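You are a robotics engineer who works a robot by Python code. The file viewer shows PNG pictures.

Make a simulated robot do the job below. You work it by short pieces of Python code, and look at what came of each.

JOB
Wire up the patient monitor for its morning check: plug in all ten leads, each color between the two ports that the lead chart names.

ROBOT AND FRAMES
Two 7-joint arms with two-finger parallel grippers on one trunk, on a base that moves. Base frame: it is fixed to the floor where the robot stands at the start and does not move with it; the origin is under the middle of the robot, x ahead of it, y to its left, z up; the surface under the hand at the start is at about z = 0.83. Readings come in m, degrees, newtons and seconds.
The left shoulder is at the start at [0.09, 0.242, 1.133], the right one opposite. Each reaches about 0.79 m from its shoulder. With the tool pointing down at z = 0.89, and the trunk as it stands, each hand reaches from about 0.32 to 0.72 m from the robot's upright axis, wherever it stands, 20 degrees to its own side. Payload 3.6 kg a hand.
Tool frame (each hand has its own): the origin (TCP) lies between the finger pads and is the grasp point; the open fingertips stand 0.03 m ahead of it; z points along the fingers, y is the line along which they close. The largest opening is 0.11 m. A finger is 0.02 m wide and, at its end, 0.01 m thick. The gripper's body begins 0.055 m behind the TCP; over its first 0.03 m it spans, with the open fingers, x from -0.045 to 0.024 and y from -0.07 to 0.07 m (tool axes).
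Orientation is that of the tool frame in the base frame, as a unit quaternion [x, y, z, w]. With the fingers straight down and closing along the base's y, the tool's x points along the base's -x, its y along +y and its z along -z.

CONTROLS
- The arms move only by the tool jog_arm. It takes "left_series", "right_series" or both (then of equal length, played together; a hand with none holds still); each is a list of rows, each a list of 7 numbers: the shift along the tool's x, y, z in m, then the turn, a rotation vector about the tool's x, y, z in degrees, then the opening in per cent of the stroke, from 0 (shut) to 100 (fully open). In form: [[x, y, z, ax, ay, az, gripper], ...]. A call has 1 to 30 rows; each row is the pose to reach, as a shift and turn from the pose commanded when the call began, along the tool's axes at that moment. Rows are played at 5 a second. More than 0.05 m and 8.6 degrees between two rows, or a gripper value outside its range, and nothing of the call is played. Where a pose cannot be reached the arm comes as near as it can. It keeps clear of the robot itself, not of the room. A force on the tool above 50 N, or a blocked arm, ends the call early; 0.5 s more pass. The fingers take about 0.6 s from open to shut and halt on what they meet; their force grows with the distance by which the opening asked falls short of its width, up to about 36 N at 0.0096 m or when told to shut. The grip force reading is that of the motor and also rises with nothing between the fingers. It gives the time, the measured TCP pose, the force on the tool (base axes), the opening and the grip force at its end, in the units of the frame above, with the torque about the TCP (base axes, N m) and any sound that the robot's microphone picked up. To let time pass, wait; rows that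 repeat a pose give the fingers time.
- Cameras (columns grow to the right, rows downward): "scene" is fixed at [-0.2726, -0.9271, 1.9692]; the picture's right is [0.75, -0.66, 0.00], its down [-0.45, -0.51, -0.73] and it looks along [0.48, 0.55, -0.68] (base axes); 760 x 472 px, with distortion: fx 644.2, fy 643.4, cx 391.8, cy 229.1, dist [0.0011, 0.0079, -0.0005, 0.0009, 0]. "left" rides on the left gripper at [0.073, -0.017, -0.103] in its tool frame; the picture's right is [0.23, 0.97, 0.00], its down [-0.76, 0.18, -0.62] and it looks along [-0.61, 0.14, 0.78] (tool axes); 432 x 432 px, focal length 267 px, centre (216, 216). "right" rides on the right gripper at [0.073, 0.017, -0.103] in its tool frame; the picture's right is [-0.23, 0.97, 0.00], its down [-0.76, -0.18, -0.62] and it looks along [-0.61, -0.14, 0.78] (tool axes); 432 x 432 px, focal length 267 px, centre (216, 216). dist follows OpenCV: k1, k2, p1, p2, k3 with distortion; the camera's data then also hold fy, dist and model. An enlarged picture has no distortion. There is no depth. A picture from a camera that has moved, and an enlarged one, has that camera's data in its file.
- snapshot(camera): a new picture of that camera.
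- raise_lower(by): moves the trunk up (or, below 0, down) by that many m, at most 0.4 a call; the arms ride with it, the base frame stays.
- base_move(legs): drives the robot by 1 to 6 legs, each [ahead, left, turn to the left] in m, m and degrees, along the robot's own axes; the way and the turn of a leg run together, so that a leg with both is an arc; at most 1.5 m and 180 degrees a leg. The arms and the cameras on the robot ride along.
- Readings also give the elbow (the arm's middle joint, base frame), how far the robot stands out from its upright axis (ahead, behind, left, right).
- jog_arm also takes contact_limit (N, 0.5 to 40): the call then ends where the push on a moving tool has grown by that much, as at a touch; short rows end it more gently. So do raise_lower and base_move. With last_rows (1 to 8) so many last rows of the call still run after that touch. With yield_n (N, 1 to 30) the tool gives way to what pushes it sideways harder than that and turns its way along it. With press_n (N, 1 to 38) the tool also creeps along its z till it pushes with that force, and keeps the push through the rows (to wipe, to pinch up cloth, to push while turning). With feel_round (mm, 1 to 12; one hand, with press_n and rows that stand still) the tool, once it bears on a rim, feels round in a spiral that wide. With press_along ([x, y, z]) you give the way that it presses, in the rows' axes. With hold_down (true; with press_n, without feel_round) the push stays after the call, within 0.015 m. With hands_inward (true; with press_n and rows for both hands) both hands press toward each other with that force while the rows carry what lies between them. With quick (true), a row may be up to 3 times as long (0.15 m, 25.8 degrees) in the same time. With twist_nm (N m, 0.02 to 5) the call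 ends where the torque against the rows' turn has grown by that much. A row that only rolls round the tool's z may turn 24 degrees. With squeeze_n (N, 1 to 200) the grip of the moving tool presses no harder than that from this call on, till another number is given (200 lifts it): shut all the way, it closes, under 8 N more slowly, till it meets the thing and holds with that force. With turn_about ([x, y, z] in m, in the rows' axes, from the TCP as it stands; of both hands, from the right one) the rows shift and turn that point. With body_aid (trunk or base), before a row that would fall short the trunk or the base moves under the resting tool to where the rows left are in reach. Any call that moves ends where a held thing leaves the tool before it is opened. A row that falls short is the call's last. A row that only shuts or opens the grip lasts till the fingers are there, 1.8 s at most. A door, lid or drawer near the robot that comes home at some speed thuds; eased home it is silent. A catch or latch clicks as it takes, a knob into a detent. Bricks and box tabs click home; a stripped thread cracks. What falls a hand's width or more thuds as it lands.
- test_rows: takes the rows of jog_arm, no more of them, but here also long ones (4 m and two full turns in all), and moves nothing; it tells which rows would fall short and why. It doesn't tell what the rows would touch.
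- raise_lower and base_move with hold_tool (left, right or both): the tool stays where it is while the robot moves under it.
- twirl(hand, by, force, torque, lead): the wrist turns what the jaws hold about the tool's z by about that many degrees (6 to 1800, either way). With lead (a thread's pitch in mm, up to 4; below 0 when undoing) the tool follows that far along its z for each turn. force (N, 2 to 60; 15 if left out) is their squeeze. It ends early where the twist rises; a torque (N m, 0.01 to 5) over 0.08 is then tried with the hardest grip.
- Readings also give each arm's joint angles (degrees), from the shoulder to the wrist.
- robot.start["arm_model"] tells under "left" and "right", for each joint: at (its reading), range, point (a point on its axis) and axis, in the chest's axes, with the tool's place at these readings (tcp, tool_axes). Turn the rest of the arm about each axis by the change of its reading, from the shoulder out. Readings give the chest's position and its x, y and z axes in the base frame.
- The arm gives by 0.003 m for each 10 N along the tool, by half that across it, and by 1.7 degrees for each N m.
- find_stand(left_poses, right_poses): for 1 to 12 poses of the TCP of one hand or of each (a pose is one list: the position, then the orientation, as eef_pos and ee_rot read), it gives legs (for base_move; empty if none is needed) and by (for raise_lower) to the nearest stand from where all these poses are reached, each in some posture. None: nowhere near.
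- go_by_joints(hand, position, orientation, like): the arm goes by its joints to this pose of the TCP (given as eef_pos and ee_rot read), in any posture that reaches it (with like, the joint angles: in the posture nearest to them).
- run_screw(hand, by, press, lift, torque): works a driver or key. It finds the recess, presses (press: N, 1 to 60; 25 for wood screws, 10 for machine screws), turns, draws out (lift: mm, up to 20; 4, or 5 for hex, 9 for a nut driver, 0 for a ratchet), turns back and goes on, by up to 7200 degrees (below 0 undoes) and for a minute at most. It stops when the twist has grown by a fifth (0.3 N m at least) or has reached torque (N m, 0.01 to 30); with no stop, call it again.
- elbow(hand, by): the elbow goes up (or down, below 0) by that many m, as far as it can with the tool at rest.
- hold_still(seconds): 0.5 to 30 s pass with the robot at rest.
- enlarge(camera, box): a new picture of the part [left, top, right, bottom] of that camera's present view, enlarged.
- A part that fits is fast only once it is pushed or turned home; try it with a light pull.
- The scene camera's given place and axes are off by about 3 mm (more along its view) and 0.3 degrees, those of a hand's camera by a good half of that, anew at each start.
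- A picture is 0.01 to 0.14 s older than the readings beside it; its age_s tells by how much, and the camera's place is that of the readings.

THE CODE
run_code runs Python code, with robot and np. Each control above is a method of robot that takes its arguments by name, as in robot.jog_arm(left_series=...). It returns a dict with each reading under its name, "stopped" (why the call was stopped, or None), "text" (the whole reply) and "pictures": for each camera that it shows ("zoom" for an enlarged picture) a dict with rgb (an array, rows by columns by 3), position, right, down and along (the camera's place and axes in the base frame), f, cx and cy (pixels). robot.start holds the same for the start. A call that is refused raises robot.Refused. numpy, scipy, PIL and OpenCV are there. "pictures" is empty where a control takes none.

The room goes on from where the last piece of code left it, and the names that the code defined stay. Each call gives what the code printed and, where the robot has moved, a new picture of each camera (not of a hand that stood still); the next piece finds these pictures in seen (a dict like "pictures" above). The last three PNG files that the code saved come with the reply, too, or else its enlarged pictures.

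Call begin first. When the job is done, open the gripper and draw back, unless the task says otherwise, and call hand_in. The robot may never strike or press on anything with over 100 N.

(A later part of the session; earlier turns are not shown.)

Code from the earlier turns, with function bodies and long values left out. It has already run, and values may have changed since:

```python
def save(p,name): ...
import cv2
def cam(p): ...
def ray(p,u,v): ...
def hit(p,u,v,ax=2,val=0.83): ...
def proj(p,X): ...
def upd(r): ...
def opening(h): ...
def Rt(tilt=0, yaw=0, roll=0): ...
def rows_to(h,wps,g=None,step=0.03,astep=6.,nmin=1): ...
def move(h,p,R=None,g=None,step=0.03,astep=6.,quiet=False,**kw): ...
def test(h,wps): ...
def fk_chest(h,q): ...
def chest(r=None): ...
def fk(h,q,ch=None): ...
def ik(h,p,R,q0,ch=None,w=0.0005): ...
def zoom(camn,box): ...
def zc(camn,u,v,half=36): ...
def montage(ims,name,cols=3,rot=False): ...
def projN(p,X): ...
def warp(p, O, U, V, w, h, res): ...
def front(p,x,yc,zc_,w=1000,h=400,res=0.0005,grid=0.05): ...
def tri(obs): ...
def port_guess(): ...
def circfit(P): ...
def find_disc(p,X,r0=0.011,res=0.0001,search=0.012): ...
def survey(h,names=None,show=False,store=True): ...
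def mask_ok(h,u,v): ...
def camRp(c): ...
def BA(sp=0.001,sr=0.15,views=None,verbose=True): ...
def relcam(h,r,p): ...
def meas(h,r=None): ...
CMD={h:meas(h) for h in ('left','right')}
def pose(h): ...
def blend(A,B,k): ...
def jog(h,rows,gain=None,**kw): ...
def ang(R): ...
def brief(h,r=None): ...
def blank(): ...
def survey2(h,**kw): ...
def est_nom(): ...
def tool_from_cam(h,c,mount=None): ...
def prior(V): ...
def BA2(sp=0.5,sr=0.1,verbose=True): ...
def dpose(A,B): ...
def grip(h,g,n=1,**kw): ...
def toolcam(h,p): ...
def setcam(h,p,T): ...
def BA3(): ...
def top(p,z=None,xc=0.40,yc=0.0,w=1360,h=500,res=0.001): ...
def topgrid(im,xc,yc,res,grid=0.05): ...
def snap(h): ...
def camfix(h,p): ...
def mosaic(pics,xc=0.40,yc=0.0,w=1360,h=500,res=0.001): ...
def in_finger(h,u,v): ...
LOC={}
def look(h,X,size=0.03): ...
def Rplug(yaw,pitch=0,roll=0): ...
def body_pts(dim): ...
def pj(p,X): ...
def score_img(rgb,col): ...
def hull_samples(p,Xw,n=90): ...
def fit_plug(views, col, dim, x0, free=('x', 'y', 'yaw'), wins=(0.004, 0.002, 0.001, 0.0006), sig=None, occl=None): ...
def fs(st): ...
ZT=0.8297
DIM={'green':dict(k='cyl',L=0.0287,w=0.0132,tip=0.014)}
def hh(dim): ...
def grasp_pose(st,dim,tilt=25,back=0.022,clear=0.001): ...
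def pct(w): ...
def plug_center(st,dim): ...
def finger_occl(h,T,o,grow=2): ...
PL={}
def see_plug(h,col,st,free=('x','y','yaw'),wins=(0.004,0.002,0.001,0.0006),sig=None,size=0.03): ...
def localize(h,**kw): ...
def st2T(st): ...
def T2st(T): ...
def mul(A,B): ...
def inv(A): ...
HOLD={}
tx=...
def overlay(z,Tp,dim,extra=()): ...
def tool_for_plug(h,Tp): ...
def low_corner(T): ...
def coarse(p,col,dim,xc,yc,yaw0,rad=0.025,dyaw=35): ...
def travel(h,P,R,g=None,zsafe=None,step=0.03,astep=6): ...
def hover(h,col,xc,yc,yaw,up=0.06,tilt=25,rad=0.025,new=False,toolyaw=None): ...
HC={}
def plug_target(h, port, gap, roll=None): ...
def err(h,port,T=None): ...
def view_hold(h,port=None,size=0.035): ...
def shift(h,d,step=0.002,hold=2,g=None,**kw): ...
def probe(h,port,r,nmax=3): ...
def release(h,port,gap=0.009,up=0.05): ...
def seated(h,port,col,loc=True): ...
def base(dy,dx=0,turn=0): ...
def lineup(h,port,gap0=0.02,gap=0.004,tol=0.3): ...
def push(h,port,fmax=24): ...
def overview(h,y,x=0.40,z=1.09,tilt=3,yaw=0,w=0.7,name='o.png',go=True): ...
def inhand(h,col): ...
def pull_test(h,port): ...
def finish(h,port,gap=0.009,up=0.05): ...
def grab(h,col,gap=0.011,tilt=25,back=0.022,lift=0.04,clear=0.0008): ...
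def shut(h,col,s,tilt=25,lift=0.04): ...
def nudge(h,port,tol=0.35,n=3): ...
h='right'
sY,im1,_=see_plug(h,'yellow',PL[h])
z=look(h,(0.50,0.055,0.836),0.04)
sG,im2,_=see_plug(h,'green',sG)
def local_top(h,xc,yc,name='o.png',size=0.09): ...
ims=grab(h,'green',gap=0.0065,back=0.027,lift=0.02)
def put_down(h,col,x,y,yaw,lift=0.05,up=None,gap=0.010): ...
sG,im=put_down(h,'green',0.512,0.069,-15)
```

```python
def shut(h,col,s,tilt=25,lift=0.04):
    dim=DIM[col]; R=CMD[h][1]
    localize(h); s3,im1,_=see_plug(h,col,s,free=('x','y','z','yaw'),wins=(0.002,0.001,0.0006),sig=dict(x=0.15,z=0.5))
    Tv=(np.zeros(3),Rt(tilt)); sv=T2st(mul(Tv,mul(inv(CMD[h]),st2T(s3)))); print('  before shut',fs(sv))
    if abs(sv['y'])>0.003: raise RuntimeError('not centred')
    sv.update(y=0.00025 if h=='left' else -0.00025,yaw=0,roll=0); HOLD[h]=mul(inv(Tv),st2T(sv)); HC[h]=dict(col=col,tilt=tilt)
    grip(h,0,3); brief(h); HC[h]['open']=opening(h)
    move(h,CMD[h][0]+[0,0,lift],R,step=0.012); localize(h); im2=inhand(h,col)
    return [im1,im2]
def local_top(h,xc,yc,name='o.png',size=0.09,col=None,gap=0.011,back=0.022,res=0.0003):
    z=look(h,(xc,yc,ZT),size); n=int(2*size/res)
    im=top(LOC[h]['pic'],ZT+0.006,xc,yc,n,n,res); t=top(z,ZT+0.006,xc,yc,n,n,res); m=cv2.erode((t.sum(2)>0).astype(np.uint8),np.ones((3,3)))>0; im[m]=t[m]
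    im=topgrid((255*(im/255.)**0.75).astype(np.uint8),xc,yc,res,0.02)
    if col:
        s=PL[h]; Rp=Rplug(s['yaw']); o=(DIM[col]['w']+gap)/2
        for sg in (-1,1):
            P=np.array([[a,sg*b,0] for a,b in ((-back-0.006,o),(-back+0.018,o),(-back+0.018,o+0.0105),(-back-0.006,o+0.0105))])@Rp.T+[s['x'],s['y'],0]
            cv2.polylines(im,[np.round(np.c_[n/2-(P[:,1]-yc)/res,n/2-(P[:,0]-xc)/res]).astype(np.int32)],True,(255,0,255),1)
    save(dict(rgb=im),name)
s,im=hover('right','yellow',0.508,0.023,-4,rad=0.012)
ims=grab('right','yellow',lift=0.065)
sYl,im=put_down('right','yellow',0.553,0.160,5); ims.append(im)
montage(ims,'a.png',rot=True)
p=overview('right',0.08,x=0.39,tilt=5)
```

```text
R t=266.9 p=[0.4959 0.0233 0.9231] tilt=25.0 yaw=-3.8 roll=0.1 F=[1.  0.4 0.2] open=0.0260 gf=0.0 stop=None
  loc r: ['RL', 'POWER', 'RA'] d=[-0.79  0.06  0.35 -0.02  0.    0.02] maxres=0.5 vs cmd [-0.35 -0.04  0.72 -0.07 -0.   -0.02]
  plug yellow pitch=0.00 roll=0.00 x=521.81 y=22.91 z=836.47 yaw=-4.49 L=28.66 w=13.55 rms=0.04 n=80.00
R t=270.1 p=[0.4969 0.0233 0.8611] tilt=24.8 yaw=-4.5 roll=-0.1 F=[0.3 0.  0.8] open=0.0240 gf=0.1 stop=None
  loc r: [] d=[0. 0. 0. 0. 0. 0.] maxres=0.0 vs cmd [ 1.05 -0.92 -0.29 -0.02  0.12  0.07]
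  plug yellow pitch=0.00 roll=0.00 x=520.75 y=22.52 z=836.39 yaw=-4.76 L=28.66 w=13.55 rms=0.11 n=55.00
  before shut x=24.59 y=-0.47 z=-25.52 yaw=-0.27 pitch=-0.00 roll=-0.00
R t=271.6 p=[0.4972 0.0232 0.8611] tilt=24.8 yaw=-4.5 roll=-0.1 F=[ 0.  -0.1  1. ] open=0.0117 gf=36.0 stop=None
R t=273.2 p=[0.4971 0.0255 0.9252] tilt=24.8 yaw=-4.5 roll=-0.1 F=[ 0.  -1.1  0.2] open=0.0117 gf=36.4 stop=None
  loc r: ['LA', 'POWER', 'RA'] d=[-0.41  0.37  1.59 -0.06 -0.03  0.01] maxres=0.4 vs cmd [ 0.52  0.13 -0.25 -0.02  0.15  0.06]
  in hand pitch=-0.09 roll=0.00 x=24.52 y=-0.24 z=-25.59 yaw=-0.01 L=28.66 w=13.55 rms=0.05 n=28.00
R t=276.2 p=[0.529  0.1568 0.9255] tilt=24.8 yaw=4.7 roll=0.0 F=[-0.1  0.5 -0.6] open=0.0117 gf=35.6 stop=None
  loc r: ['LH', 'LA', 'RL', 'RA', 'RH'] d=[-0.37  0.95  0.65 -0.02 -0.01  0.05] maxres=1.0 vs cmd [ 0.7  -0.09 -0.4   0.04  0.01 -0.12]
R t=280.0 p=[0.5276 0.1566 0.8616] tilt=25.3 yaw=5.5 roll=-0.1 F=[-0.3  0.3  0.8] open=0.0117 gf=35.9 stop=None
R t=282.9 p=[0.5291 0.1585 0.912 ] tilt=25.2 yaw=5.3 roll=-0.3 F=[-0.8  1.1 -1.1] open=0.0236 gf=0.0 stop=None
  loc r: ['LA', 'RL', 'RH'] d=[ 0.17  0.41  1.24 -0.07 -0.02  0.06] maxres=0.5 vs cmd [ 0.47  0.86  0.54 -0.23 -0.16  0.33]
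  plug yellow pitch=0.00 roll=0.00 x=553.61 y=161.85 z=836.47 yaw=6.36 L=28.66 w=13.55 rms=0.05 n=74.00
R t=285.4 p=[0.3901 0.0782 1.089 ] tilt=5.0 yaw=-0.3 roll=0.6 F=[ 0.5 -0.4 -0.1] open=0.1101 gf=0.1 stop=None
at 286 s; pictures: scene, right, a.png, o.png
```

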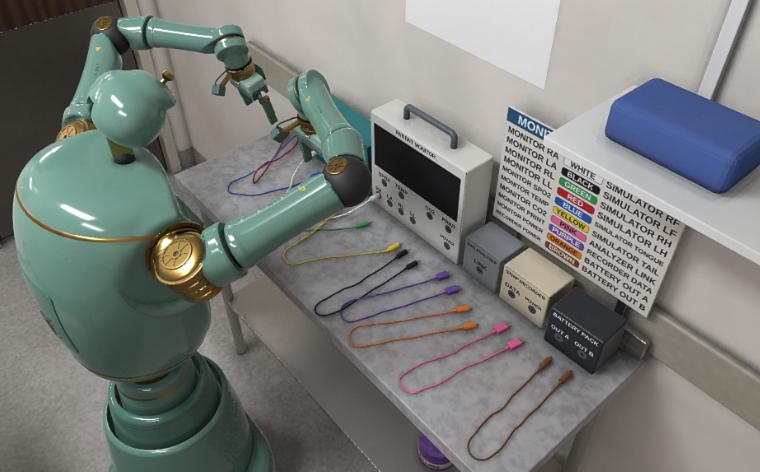

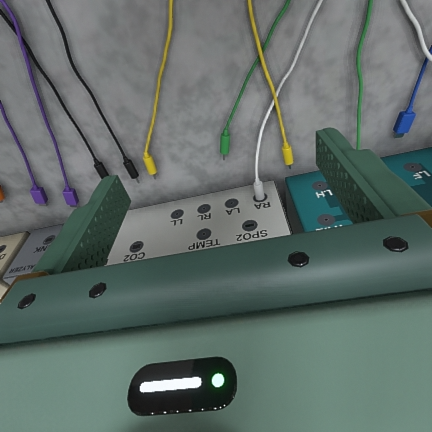

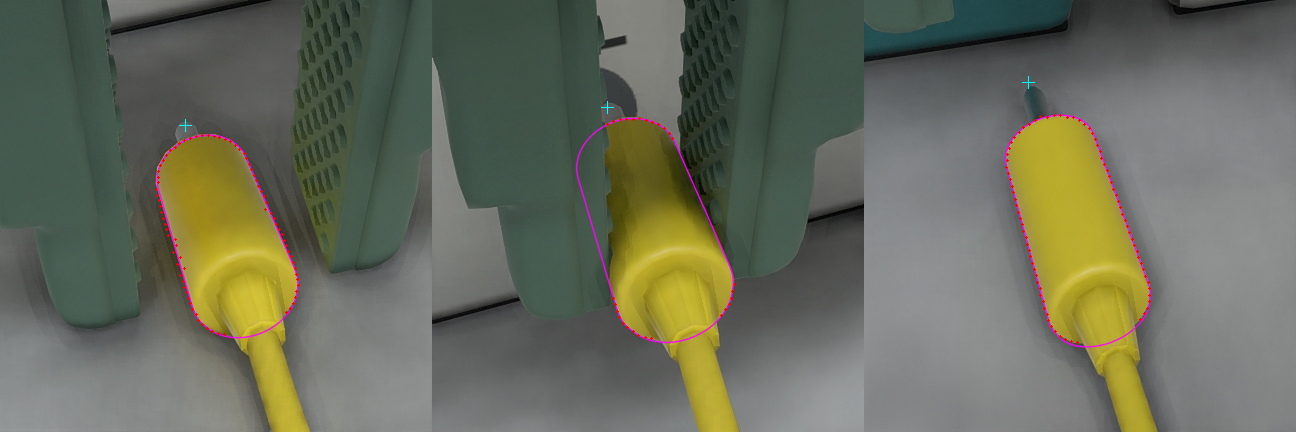

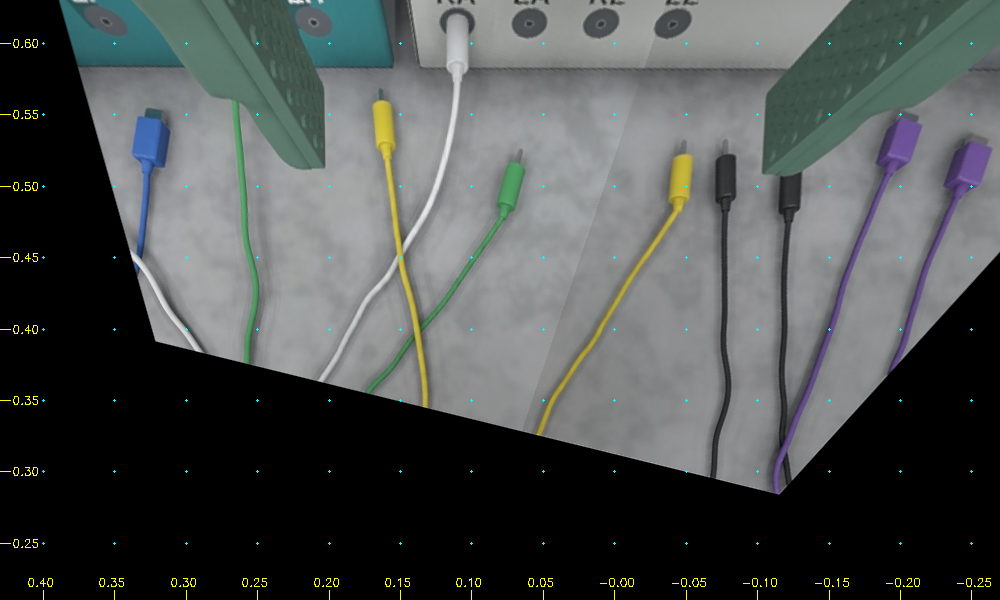

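```python
def lineup(h,port,gap0=0.02,gap=0.004,tol=0.4):
    P,R=tool_for_plug(h,plug_target(h,port,gap0)); travel(h,P,R,step=0.015,astep=4)
    localize(h); im0=inhand(h,HC[h]['col']); print('  err',err(h,port))
    P,R=tool_for_plug(h,plug_target(h,port,gap)); move(h,P,R,step=0.006,quiet=True,gain=0); localize(h); print('  err',err(h,port))
    nudge(h,port,tol); brief(h)
    return [im0,view_hold(h,port)]
s,im=hover('right','green',0.498,0.072,-15,rad=0.012)
ims=grab('right','green')
ims2=lineup('right','RL')
montage([im]+ims[:1]+ims2,'a.png',rot=True,cols=4)
```

```text
R t=287.7 p=[0.4863 0.0747 0.9211] tilt=24.9 yaw=-15.3 roll=0.4 F=[-0.2  0.1  0. ] open=0.0264 gf=0.1 stop=None
  loc r: ['RL', 'RA'] d=[-0.57  1.15  0.28 -0.06  0.    0.06] maxres=1.0 vs cmd [-0.68 -0.1   0.41  0.34 -0.08 -0.15]
  plug green pitch=0.00 roll=0.00 x=511.97 y=68.75 z=836.30 yaw=-15.15 L=28.70 w=13.20 rms=0.10 n=73.00
R t=290.6 p=[0.4867 0.0731 0.8612] tilt=25.1 yaw=-15.4 roll=-0.2 F=[ 0.  -0.3 -0.5] open=0.0246 gf=0.1 stop=None
  loc r: [] d=[0. 0. 0. 0. 0. 0.] maxres=0.0 vs cmd [-0.31 -2.22 -0.17 -0.24 -0.02 -0.13]
  plug green pitch=0.00 roll=0.00 x=512.40 y=70.02 z=836.15 yaw=-15.08 L=28.70 w=13.20 rms=0.09 n=66.00
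  before shut x=25.70 y=1.34 z=-25.76 yaw=0.07 pitch=-0.00 roll=0.00
R t=292.1 p=[0.4872 0.0734 0.8611] tilt=25.1 yaw=-15.3 roll=-0.1 F=[0.2 0.8 2. ] open=0.0118 gf=36.1 stop=None
R t=293.3 p=[0.4873 0.0731 0.9004] tilt=25.1 yaw=-15.4 roll=-0.2 F=[ 0.9 -0.5 -0.7] open=0.0118 gf=35.8 stop=None
  loc r: ['RA'] d=[-0.3   0.68 -0.38  0.    0.02  0.03] maxres=0.7 vs cmd [ 0.42  0.   -1.3  -0.18 -0.   -0.07]
  in hand pitch=1.60 roll=0.00 x=25.59 y=-0.35 z=-24.50 yaw=-0.09 L=28.70 w=13.20 rms=0.03 n=26.00
R t=295.4 p=[0.524  0.0183 0.8966] tilt=23.5 yaw=0.1 roll=-0.2 F=[-0.4  0.2 -0.7] open=0.0118 gf=36.2 stop=None
  loc r: ['LA', 'POWER', 'RA'] d=[-0.12  0.27 -0.09  0.01  0.    0.01] maxres=0.1 vs cmd [-0.45 -0.02  1.24 -0.09 -0.01  0.14]
  in hand pitch=1.75 roll=-0.00 x=25.50 y=-0.33 z=-24.43 yaw=-0.22 L=28.70 w=13.20 rms=0.03 n=24.00
  err [-20.67   0.04   1.88   0.     0.2   -0.16]
  loc r: ['LA', 'RA'] d=[-0.14  0.06 -0.29 -0.01  0.01  0.01] maxres=0.2 vs cmd [ 0.2   0.37 -0.18  0.16  0.27 -0.04]
  err [-3.92  0.41 -0.36 -0.04 -0.27  0.16]
  loc r: ['LA', 'RA'] d=[ 0.11  0.88  0.5   0.01 -0.01  0.02] maxres=0.3 vs cmd [ 0.03 -0.53 -0.06  0.03  0.01  0.03]
  err [-3.9  -0.37 -0.18 -0.01 -0.28  0.19]
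  loc r: ['LA', 'RA'] d=[ 0.03  0.86  0.51  0.01 -0.01  0.02] maxres=0.3 vs cmd [-0.07 -0.12 -0.17  0.    0.    0.01]
  err [-3.97 -0.22 -0.23 -0.   -0.28  0.2 ]
R t=299.4 p=[0.5412 0.0166 0.8933] tilt=23.0 yaw=0.2 roll=0.2 F=[-0.2  0.  -0.4] open=0.0118 gf=36.4 stop=None
at 299 s; pictures: scene, right, a.png
```

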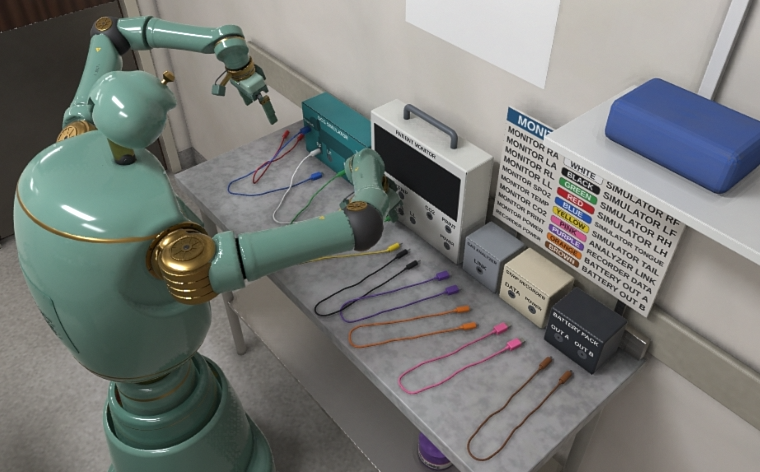

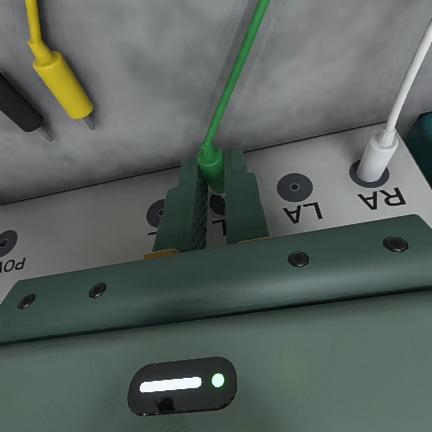

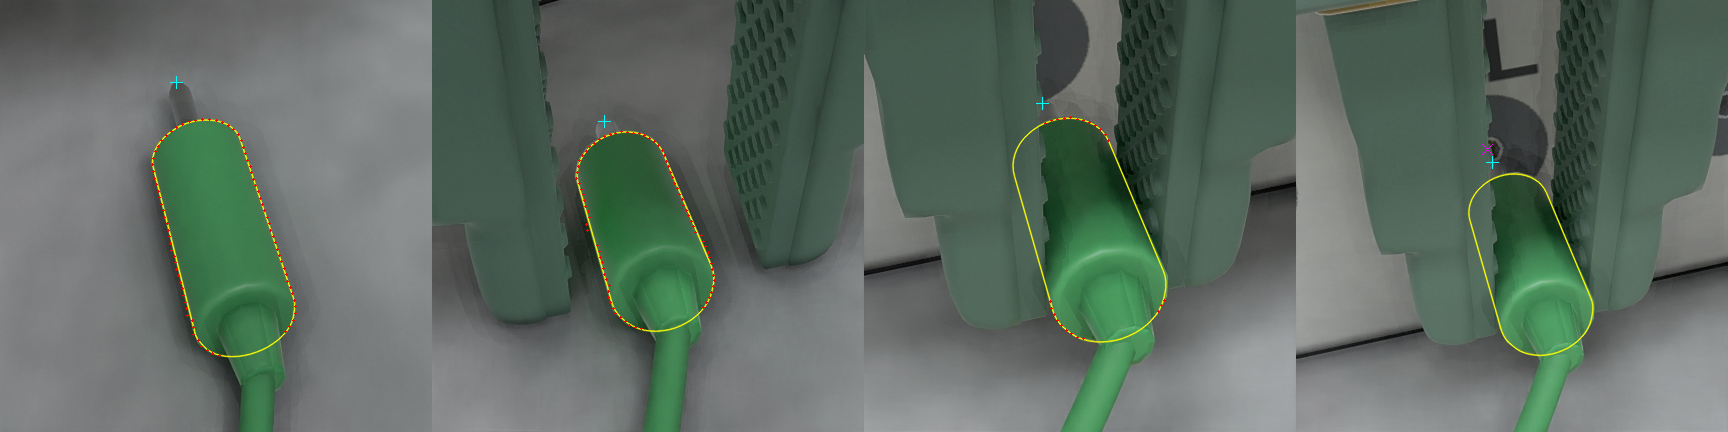

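```python
ok=finish('right','RL')
if ok:
    p=overview('right',-0.05,x=0.36,tilt=3)
```

```text
F [-2.1, 0.6, 0.2] cmd 4.0 true [ 3.59  0.05 -0.19 -0.03 -0.27  0.2 ] 2 None
  F [-4.7, -0.1, -0.7] cmd 7.0 true [ 5.51  0.04 -0.12  0.03 -0.61  0.13] 3 None
  F [-3.8, 0.1, 0.3] cmd 9.0 true [ 7.88  0.06 -0.15 -0.05 -0.3   0.09] 3 None
  F [-5.8, 0.4, 0.8] cmd 11.0 true [ 8.83  0.04 -0.17  0.07 -0.42  0.16] 3 None
  F [-8.4, -0.8, 1.8] cmd 13.0 true [ 9.57  0.05 -0.17 -0.05 -0.61  0.11] 3 None
  F [-10.3, -2.4, 1.7] cmd 15.0 true [10.32  0.06 -0.22 -0.17 -0.82  0.08] 3 None
  > heard: snap
  F [-9.8, -0.4, 1.4] cmd 17.0 true [13.26  0.06 -0.21 -0.04 -0.63  0.11] 3 None
  F [-9.8, -0.3, 0.6] cmd 19.0 true [14.6   0.07 -0.22 -0.05 -0.55  0.11] 3 None
  F [-14.2, -1.5, 0.3] cmd 21.0 true [14.63  0.05 -0.28 -0.01 -0.75  0.2 ] 3 None
depth 14.63 F 14.2 snap True
  F [-1.8, 0.1, 1.3] cmd 14.93 true [14.65  0.05 -0.21  0.   -0.08  0.18] 3 None
  F [3.0, -0.2, 1.1] cmd 12.73 true [14.62  0.06 -0.15 -0.08  0.33  0.09] 3 None
  F [-1.3, 0.0, 2.2] cmd 14.93 true [14.63  0.06 -0.22 -0.03 -0.    0.17] 3 None
pull ok True
R t=313.1 p=[0.5607 0.0188 0.8932] tilt=23.2 yaw=0.2 roll=0.1 F=[-0.3  0.9  0.1] open=0.0218 gf=0.1 stop=None
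R t=315.2 p=[0.5399 0.0174 0.944 ] tilt=23.2 yaw=0.2 roll=0.1 F=[-0.4 -0.2  0.3] open=0.0218 gf=0.0 stop=None
  loc r: ['TEMP', 'SPO2', 'LA', 'CO2', 'LL'] d=[-0.49  0.57  0.07  0.   -0.04  0.01] maxres=1.2 vs cmd [-0.69  0.07 -0.88 -0.02 -0.27 -0.02]
  seated RL green front-port mm [0.85 0.05 0.  ] pitch=1.89 roll=0.00 x=584.38 y=17.86 z=869.39 yaw=0.21 L=28.70 w=13.20 rms=0.05 n=76.00
R t=318.0 p=[ 0.3598 -0.0502  1.0898] tilt=3.2 yaw=0.2 roll=-0.0 F=[-0.7 -0.7 -0.5] open=0.1100 gf=0.0 stop=None
at 319 s; pictures: scene, right, a.png, o.png
```

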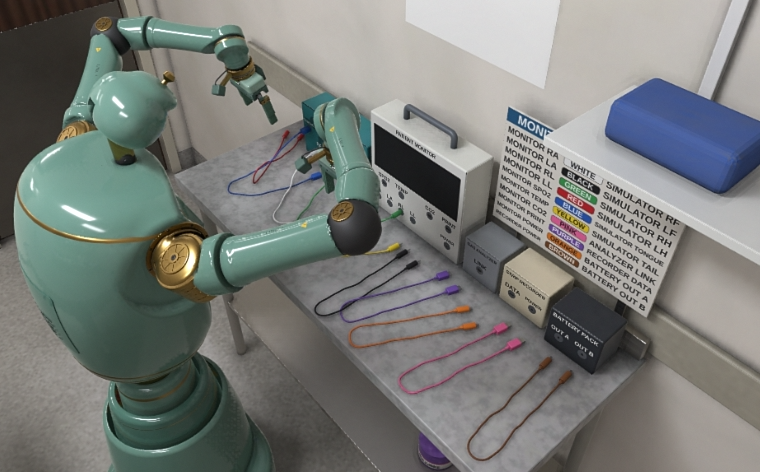

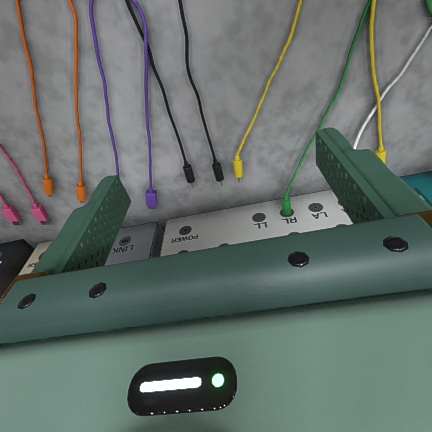

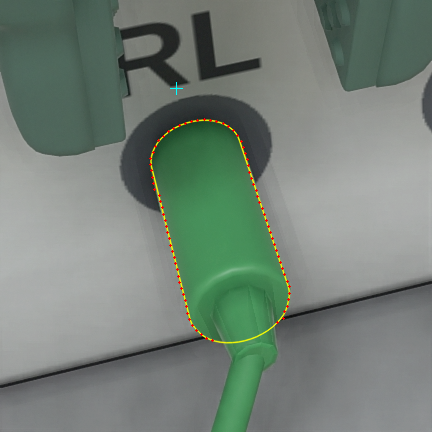

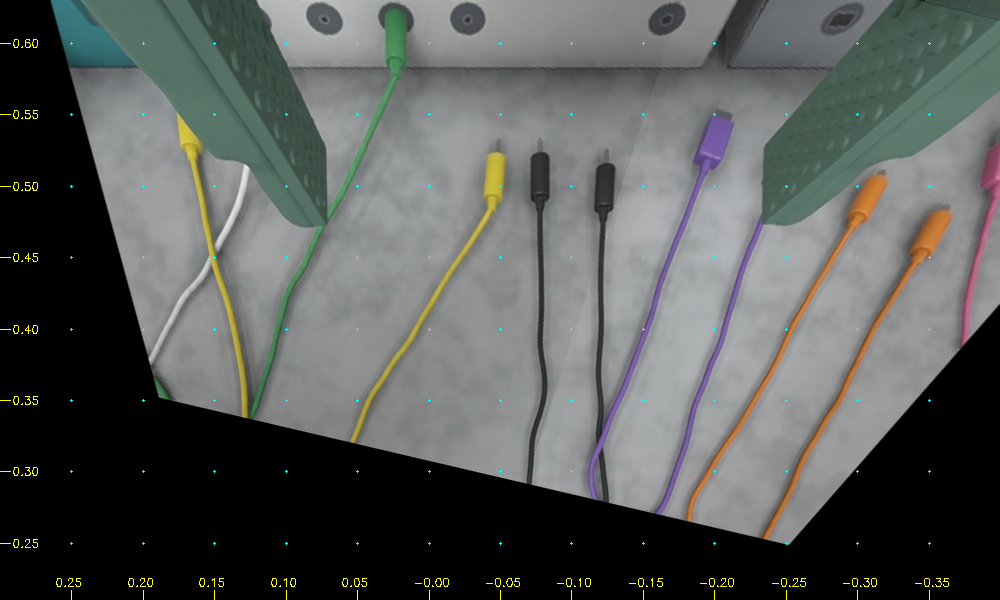

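```python
DIM['black']=dict(k='cyl',L=0.0287,w=0.0132,tip=0.014)
s,im=hover('right','black',0.504,-0.078,0,rad=0.012,new=True)
montage([im],'a.png',rot=True)
local_top('right',0.505,-0.078,col='black',gap=0.009,size=0.06,res=0.00025)
```

```text
R t=320.6 p=[ 0.4922 -0.0792  0.9217] tilt=24.6 yaw=0.1 roll=-0.1 F=[-0.1  0.1 -0.6] open=0.0259 gf=0.0 stop=None
  loc r: ['LL', 'LA', 'LINK', 'RL'] d=[-0.15 -0.19  0.56 -0.05 -0.02 -0.05] maxres=0.3 vs cmd [-0.5  -0.2   1.16 -0.02  0.18  0.2 ]
  plug black pitch=0.00 roll=0.00 x=518.37 y=-76.77 z=836.30 yaw=0.12 L=28.89 w=13.04 rms=0.02 n=80.00
  plug black pitch=0.00 roll=0.00 x=518.43 y=-76.78 z=836.22 yaw=0.11 L=28.88 w=13.05 rms=0.02 n=80.00
  plug black pitch=0.00 roll=0.00 x=518.44 y=-76.79 z=836.23 yaw=0.07 L=28.88 w=13.05 rms=0.02 n=80.00
at 321 s; pictures: scene, right, a.png, o.png
```

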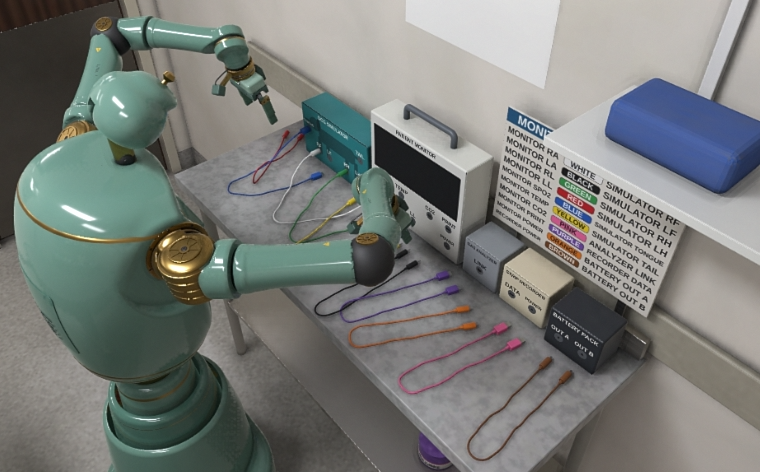

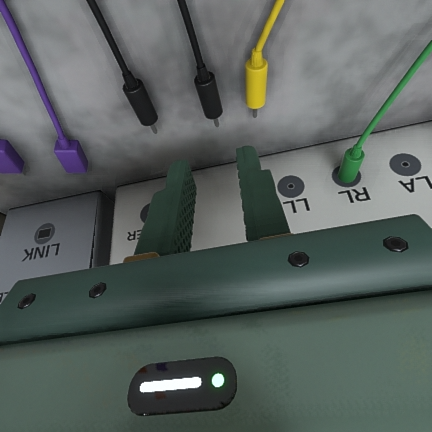

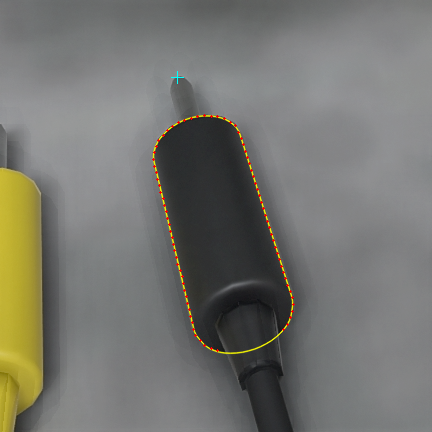

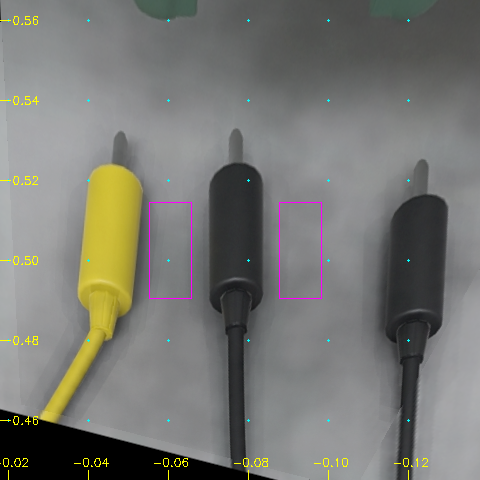

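```python
def over(h,port,up=0.035,gap0=0.02,step=0.015):
    P,R=tool_for_plug(h,plug_target(h,port,gap0)); P=P+[0,0,up]
    return travel(h,P,R,step=step,astep=4)
ims=grab('right','black',gap=0.008,lift=0.068)
over('right','LA')
ims2=lineup('right','LA')
montage(ims+ims2,'a.png',rot=True,cols=4)
```

```text
R t=323.6 p=[ 0.4945 -0.0763  0.8609] tilt=25.3 yaw=-0.2 roll=0.1 F=[-0.2 -0.2  2. ] open=0.0208 gf=0.0 stop=None
  loc r: [] d=[0. 0. 0. 0. 0. 0.] maxres=0.0 vs cmd [ 1.08  0.93 -0.29 -0.07 -0.31 -0.32]
  plug black pitch=0.00 roll=0.00 x=518.38 y=-77.65 z=835.44 yaw=0.46 L=28.88 w=13.05 rms=0.06 n=77.00
  before shut x=25.55 y=-0.86 z=-26.48 yaw=0.39 pitch=-0.00 roll=0.00
R t=325.1 p=[ 0.4943 -0.0768  0.8609] tilt=25.3 yaw=-0.2 roll=-0.1 F=[0.  0.4 2.3] open=0.0120 gf=35.6 stop=None
R t=326.7 p=[ 0.4929 -0.0759  0.9304] tilt=25.2 yaw=-0.4 roll=-0.0 F=[-0.5 -0.5 -0.1] open=0.0120 gf=36.2 stop=None
  loc r: ['LL', 'POWER', 'LA', 'LINK', 'RL'] d=[-0.67 -0.29  0.28  0.01  0.01 -0.02] maxres=0.3 vs cmd [ 0.24  0.63  0.   -0.03 -0.17 -0.29]
  in hand pitch=0.24 roll=0.00 x=25.23 y=-0.47 z=-25.92 yaw=-0.16 L=28.88 w=13.05 rms=0.05 n=27.00
R t=329.9 p=[0.5242 0.0625 0.9299] tilt=24.7 yaw=0.0 roll=0.2 F=[-0.2 -0.2 -0.3] open=0.0120 gf=35.5 stop=None
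R t=331.0 p=[0.5246 0.0607 0.895 ] tilt=24.7 yaw=0.2 roll=0.2 F=[-0.2 -0.9 -0.7] open=0.0120 gf=35.9 stop=None
  loc r: ['LL', 'RA'] d=[ 0.34 -0.02 -0.23  0.02  0.   -0.  ] maxres=0.2 vs cmd [-0.15  0.32  0.    0.16  0.05  0.03]
  in hand pitch=0.19 roll=0.00 x=25.19 y=-0.45 z=-25.92 yaw=-0.09 L=28.88 w=13.05 rms=0.05 n=29.00
  err [-20.19  -0.18  -0.15   0.11  -0.12   0.21]
  loc r: ['LL', 'RA'] d=[ 0.29  0.14  0.01 -0.01 -0.    0.02] maxres=0.2 vs cmd [-0.02  0.46 -0.91 -0.1  -0.21  0.16]
  err [-3.93  0.53 -0.76  0.16  0.21 -0.1 ]
  loc r: ['LL', 'RA'] d=[-0.21  0.54  0.27 -0.04 -0.    0.03] maxres=0.3 vs cmd [0.56 0.34 0.85 0.02 0.03 0.02]
  err [-3.38  0.51  0.6   0.18  0.18 -0.08]
  loc r: ['LL', 'RA'] d=[-0.99  0.79  0.18 -0.02  0.01  0.01] maxres=0.5 vs cmd [-0.01 -0.29 -0.41 -0.03 -0.01 -0.04]
  err [-3.38 -0.18 -0.22  0.14  0.2  -0.11]
R t=334.8 p=[0.5421 0.0616 0.8952] tilt=25.1 yaw=0.2 roll=-0.0 F=[ 0.3 -0.1  0. ] open=0.0120 gf=35.9 stop=None
at 335 s; pictures: scene, right, a.png
```

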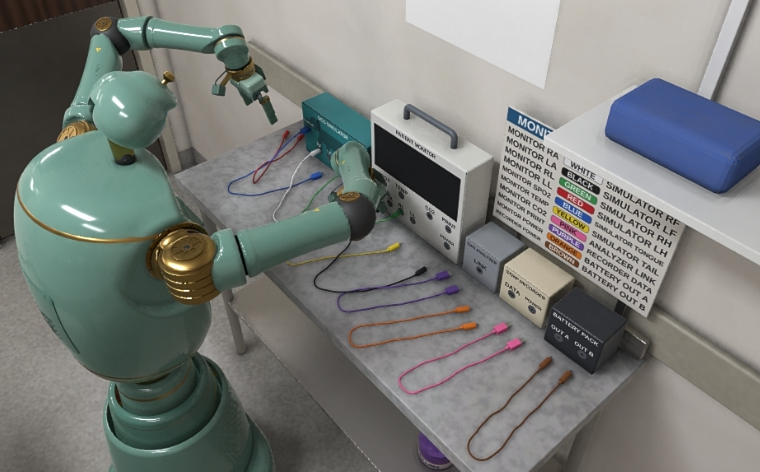

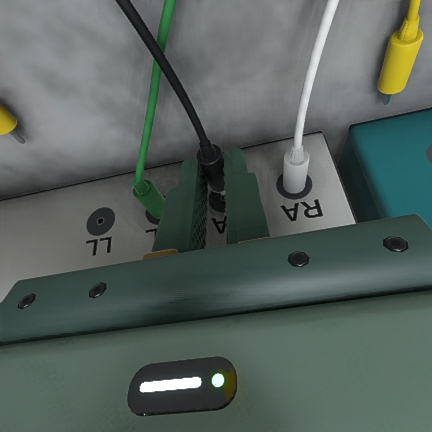

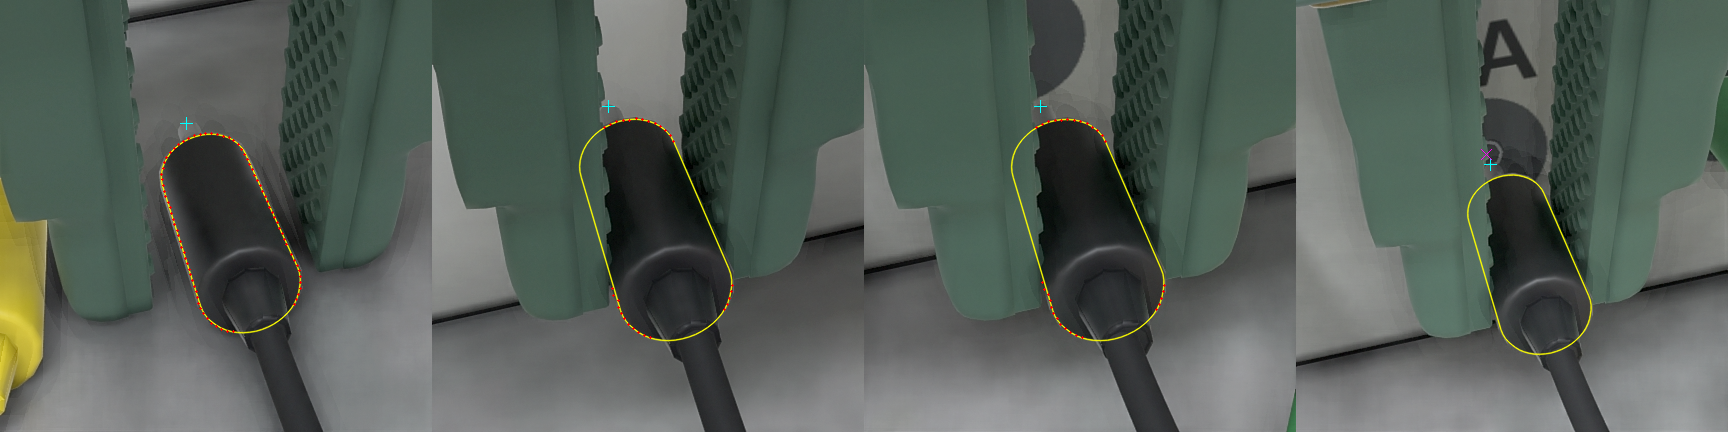

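```python
ok=finish('right','LA')
if ok:
    p=overview('right',-0.12,x=0.35,z=1.1,tilt=0)
```

```text
F [-0.4, 0.4, 1.3] cmd 4.0 true [ 3.65 -0.16 -0.08  0.22  0.26 -0.05] 2 None
  F [-3.3, -0.5, -1.1] cmd 7.0 true [ 4.99 -0.09 -0.07  0.12 -0.04 -0.17] 2 None
  F [-4.1, -1.2, 1.4] cmd 10.0 true [ 8.4  -0.13 -0.11  0.09  0.07 -0.11] 2 None
  F [-6.3, 0.2, 1.1] cmd 12.0 true [ 8.98 -0.14 -0.18  0.14 -0.15 -0.08] 2 None
  F [-7.9, 0.3, -0.4] cmd 14.0 true [ 9.86 -0.13 -0.17  0.12 -0.41 -0.1 ] 3 None
  F [-11.2, -0.2, -1.2] cmd 16.0 true [10.9  -0.1  -0.17  0.04 -0.5  -0.11] 3 None
  F [-9.7, -1.0, 0.9] cmd 18.0 true [13.27 -0.08 -0.21  0.06 -0.31 -0.12] 3 None
  > heard: snap
  F [-9.9, -0.4, -0.9] cmd 20.0 true [14.94 -0.09 -0.25  0.06 -0.49 -0.12] 3 None
  F [-16.8, -2.8, 1.1] cmd 22.0 true [15.07 -0.1  -0.36 -0.1  -0.72 -0.22] 3 None
depth 15.07 F 16.8 snap True
  F [-2.5, 0.3, -2.3] cmd 15.37 true [15.03 -0.07 -0.19  0.05 -0.03 -0.14] 3 None
  F [4.0, 0.7, -2.7] cmd 13.17 true [14.95 -0.07 -0.13  0.19  0.36 -0.08] 3 None
  F [2.7, 0.6, 0.0] cmd 15.37 true [14.97 -0.08 -0.16  0.18  0.22 -0.08] 3 None
pull ok True
R t=348.7 p=[0.5594 0.0627 0.8947] tilt=25.0 yaw=0.3 roll=-0.1 F=[ 1.7 -0.6  0.3] open=0.0222 gf=0.2 stop=None
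R t=350.9 p=[0.5381 0.0629 0.9441] tilt=25.0 yaw=0.3 roll=-0.1 F=[-0.4  1.  -0.6] open=0.0222 gf=0.1 stop=None
  loc r: ['LL', 'LH', 'CO2', 'LA', 'RA'] d=[-0.    0.37  0.85 -0.03 -0.1  -0.01] maxres=1.1 vs cmd [-0.11  0.15  0.14  0.01 -0.08  0.09]
  seated LA black front-port mm [0.49 0.   0.  ] pitch=0.15 roll=0.00 x=584.10 y=62.93 z=869.36 yaw=0.26 L=28.88 w=13.05 rms=0.08 n=74.00
R t=354.1 p=[ 0.3509 -0.1193  1.1003] tilt=-0.2 yaw=0.2 roll=0.1 F=[-0.5 -1.2 -0.2] open=0.1095 gf=0.1 stop=None
at 355 s; pictures: scene, right, a.png, o.png
```

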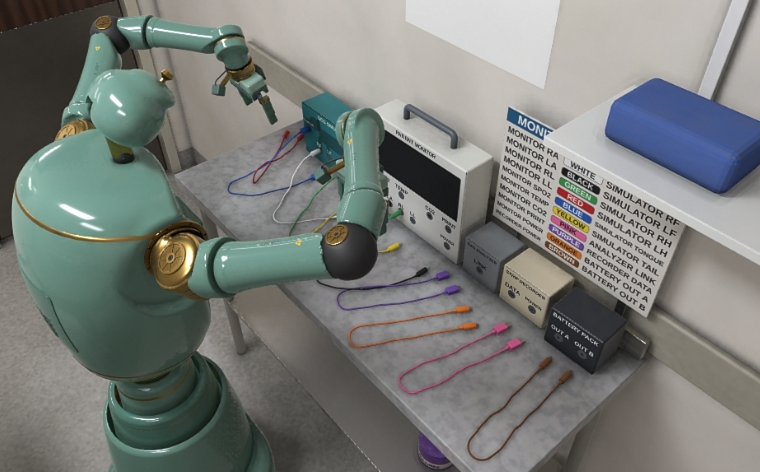

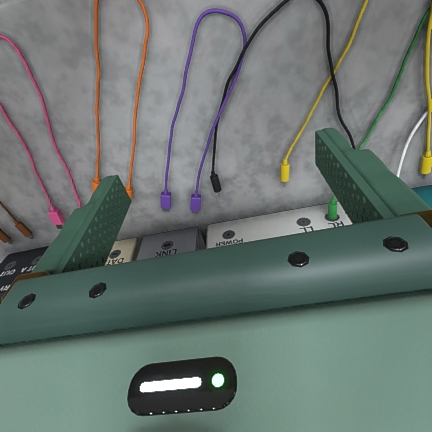

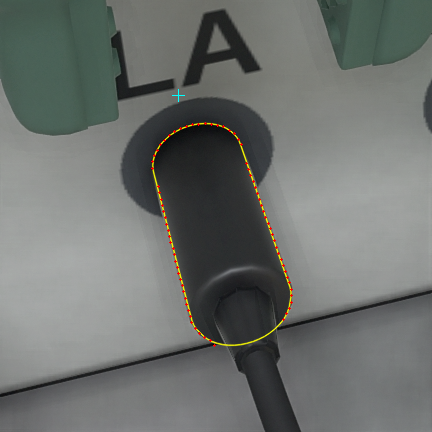

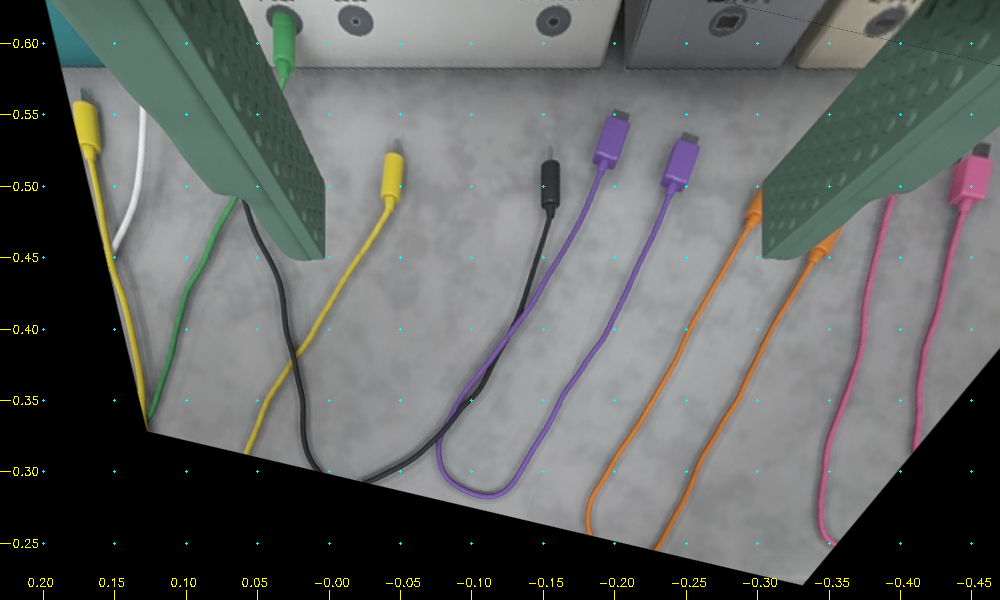

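```python
def measure_box(h,col,xc,yc,yaw,dyaw):
    dim=DIM[col]
    s,im=hover(h,col,xc,yc,yaw,toolyaw=yaw+dyaw,up=0.055,rad=0.012); z1=look(h,plug_center(s,dim)+[0.005,0,0],0.032)
    s,im=hover(h,col,xc,yc,yaw,up=0.055,rad=0.012); z2=look(h,plug_center(s,dim)+[0.005,0,0],0.032)
    s2,ims=fit_plug([z1,z2],col,dim,{k:s[k] for k in ('x','y','z','yaw')},free=('x','y','z','yaw','pitch','roll','L','w','h'),wins=(0.003,0.002,0.002,0.001,0.0006),sig=dict(pitch=1,roll=1))
    print(fs(s2))
    Rp=Rplug(s2['yaw']); O=np.array([s2['x'],s2['y'],s2['z']+0.0022])
    w_=[warp(z,O,-Rp[:,1],-Rp[:,0],432,432,0.0001)[::-1,::-1].copy() for z in (z1,z2)]
    for a in w_:
        for k in range(-20,21,5): cv2.line(a,(216+k*10,0),(216+k*10,10),(255,255,0)); cv2.line(a,(0,216+k*10),(10,216+k*10),(255,255,0))
    montage(ims+[(255*(a/255.)**0.6) for a in w_],'a.png',rot=True,cols=4)
    return s2,(z1,z2)
DIM['purple']=dict(k='box',L=0.0278,w=0.0168,h=0.012,tip=0.0095)
s2,zz=measure_box('right','purple',0.528,-0.196,-17,-35)
```

```text
R t=357.0 p=[ 0.5258 -0.1807  0.9185] tilt=24.8 yaw=-52.1 roll=-0.6 F=[ 0.4 -0.3 -0.7] open=0.0298 gf=0.1 stop=None
  loc r: ['PRINT', 'POWER', 'LINK'] d=[-0.42  0.36 -0.24 -0.11  0.01 -0.02] maxres=0.8 vs cmd [-0.13 -0.18  0.82 -0.3   0.2   0.14]
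  plug purple pitch=0.00 roll=0.00 x=541.90 y=-201.91 z=835.70 yaw=-19.06 L=27.80 w=16.80 h=12.00 rms=0.05 n=70.00
R t=359.1 p=[ 0.5162 -0.1931  0.9173] tilt=25.1 yaw=-17.3 roll=0.3 F=[ 0.3 -0.6  0.1] open=0.0298 gf=0.2 stop=None
  loc r: ['POWER', 'DATA'] d=[-0.44  0.02  0.14 -0.08  0.    0.  ] maxres=0.3 vs cmd [-0.6  -0.45 -0.16  0.26 -0.27 -0.37]
  plug purple pitch=0.00 roll=0.00 x=541.99 y=-202.13 z=835.70 yaw=-19.44 L=27.80 w=16.80 h=12.00 rms=0.08 n=74.00
pitch=0.02 roll=0.11 x=541.82 y=-202.02 z=835.51 yaw=-19.05 L=27.42 w=16.48 h=12.66 rms=0.07 n=161.00
at 360 s; pictures: scene, right, a.png
```

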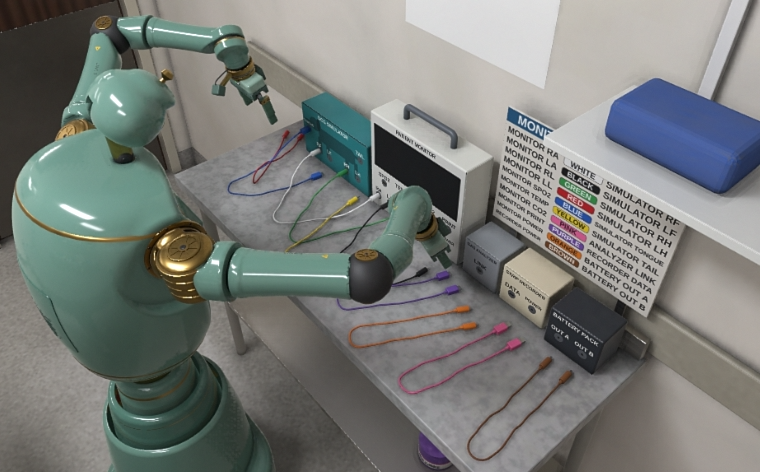

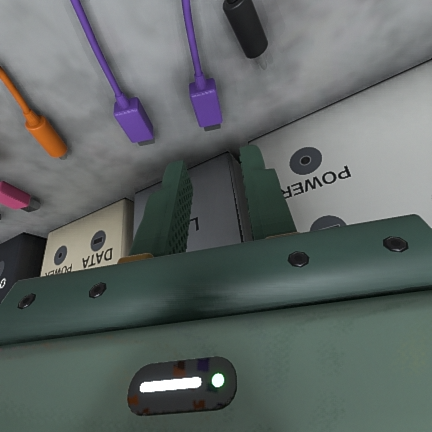

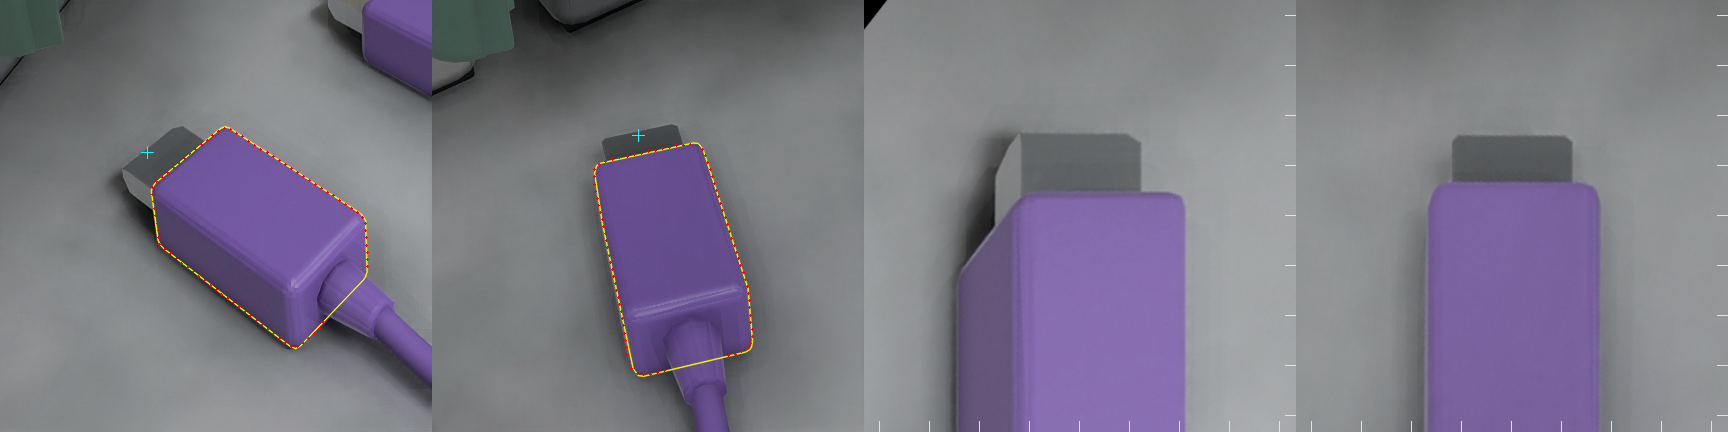

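```python
def hh(dim): return dim.get('hz',dim.get('h',dim['w']))
for c in ('blue','purple'): DIM[c].update(L=0.0275,w=0.0165,h=0.0127,hz=0.0118)
_grab0=grab
def grab(h,col,**kw):
    kw.setdefault('clear',0.0013 if h=='right' else 0.0009); return _grab0(h,col,**kw)
h='right'; PL[h].update(z=ZT+0.0059); s,im,_=see_plug(h,'purple',PL[h]); PL[h]=s
ims=grab(h,'purple',gap=0.009,back=0.0215,lift=0.04)
sPl,im=put_down(h,'purple',0.553,-0.102,-5); ims.append(im)
montage(ims,'a.png',rot=True)
p=overview('right',-0.12,x=0.35,z=1.1,tilt=0)
```

```text
plug purple pitch=0.00 roll=0.00 x=541.88 y=-202.05 z=835.60 yaw=-19.11 L=27.50 w=16.50 h=12.70 rms=0.04 n=77.00
R t=362.0 p=[ 0.5184 -0.1937  0.8619] tilt=25.0 yaw=-18.8 roll=-0.2 F=[-0.2 -0.9  0. ] open=0.0257 gf=0.1 stop=None
  loc r: [] d=[0. 0. 0. 0. 0. 0.] maxres=0.0 vs cmd [ 0.47  0.63 -0.71 -0.03  0.11  0.36]
  plug purple pitch=0.00 roll=0.00 x=543.10 y=-203.03 z=835.33 yaw=-19.11 L=27.50 w=16.50 h=12.70 rms=0.06 n=61.00
  before shut x=26.59 y=-0.52 z=-27.08 yaw=-0.01 pitch=-0.00 roll=0.00
R t=363.5 p=[ 0.5179 -0.194   0.8622] tilt=25.0 yaw=-18.8 roll=-0.2 F=[1.4 0.  1.5] open=0.0159 gf=36.2 stop=None
R t=364.8 p=[ 0.5186 -0.1927  0.9018] tilt=25.0 yaw=-18.8 roll=-0.1 F=[ 0.   0.4 -0.1] open=0.0159 gf=36.3 stop=None
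  loc r: ['POWER'] d=[ 0.01 -0.23  0.01 -0.   -0.   -0.01] maxres=0.0 vs cmd [ 0.14 -0.32 -0.18 -0.11  0.09  0.21]
  in hand pitch=-0.26 roll=0.00 x=25.36 y=-0.29 z=-26.12 yaw=-0.30 L=27.50 w=16.50 h=12.70 rms=0.05 n=33.00
R t=367.0 p=[ 0.5279 -0.1003  0.9014] tilt=25.0 yaw=-5.1 roll=0.1 F=[-0.1 -0.3  0.3] open=0.0159 gf=35.7 stop=None
  loc r: ['LL', 'LINK'] d=[-0.47  0.55 -0.13 -0.03  0.01  0.03] maxres=0.3 vs cmd [-0.06  0.76  0.14  0.03  0.04 -0.16]
R t=369.7 p=[ 0.5277 -0.1001  0.8624] tilt=25.0 yaw=-5.1 roll=0.1 F=[-0.5 -0.6 -0.3] open=0.0159 gf=35.4 stop=None
R t=372.1 p=[ 0.5278 -0.1013  0.9115] tilt=24.8 yaw=-4.7 roll=-0.0 F=[-0.1  0.1 -0.4] open=0.0267 gf=0.0 stop=None
  loc r: ['LL', 'LINK', 'RL'] d=[-0.29  0.66  1.43 -0.   -0.02 -0.04] maxres=0.4 vs cmd [ 0.06 -0.58  0.55  0.08  0.05  0.26]
  plug purple pitch=0.00 roll=0.00 x=553.39 y=-102.74 z=835.60 yaw=-5.36 L=27.50 w=16.50 h=12.70 rms=0.09 n=72.00
R t=374.9 p=[ 0.3501 -0.1198  1.0995] tilt=0.5 yaw=-0.2 roll=0.0 F=[ 0.   0.5 -0.3] open=0.1101 gf=0.1 stop=None
at 375 s; pictures: scene, right, a.png, o.png
```

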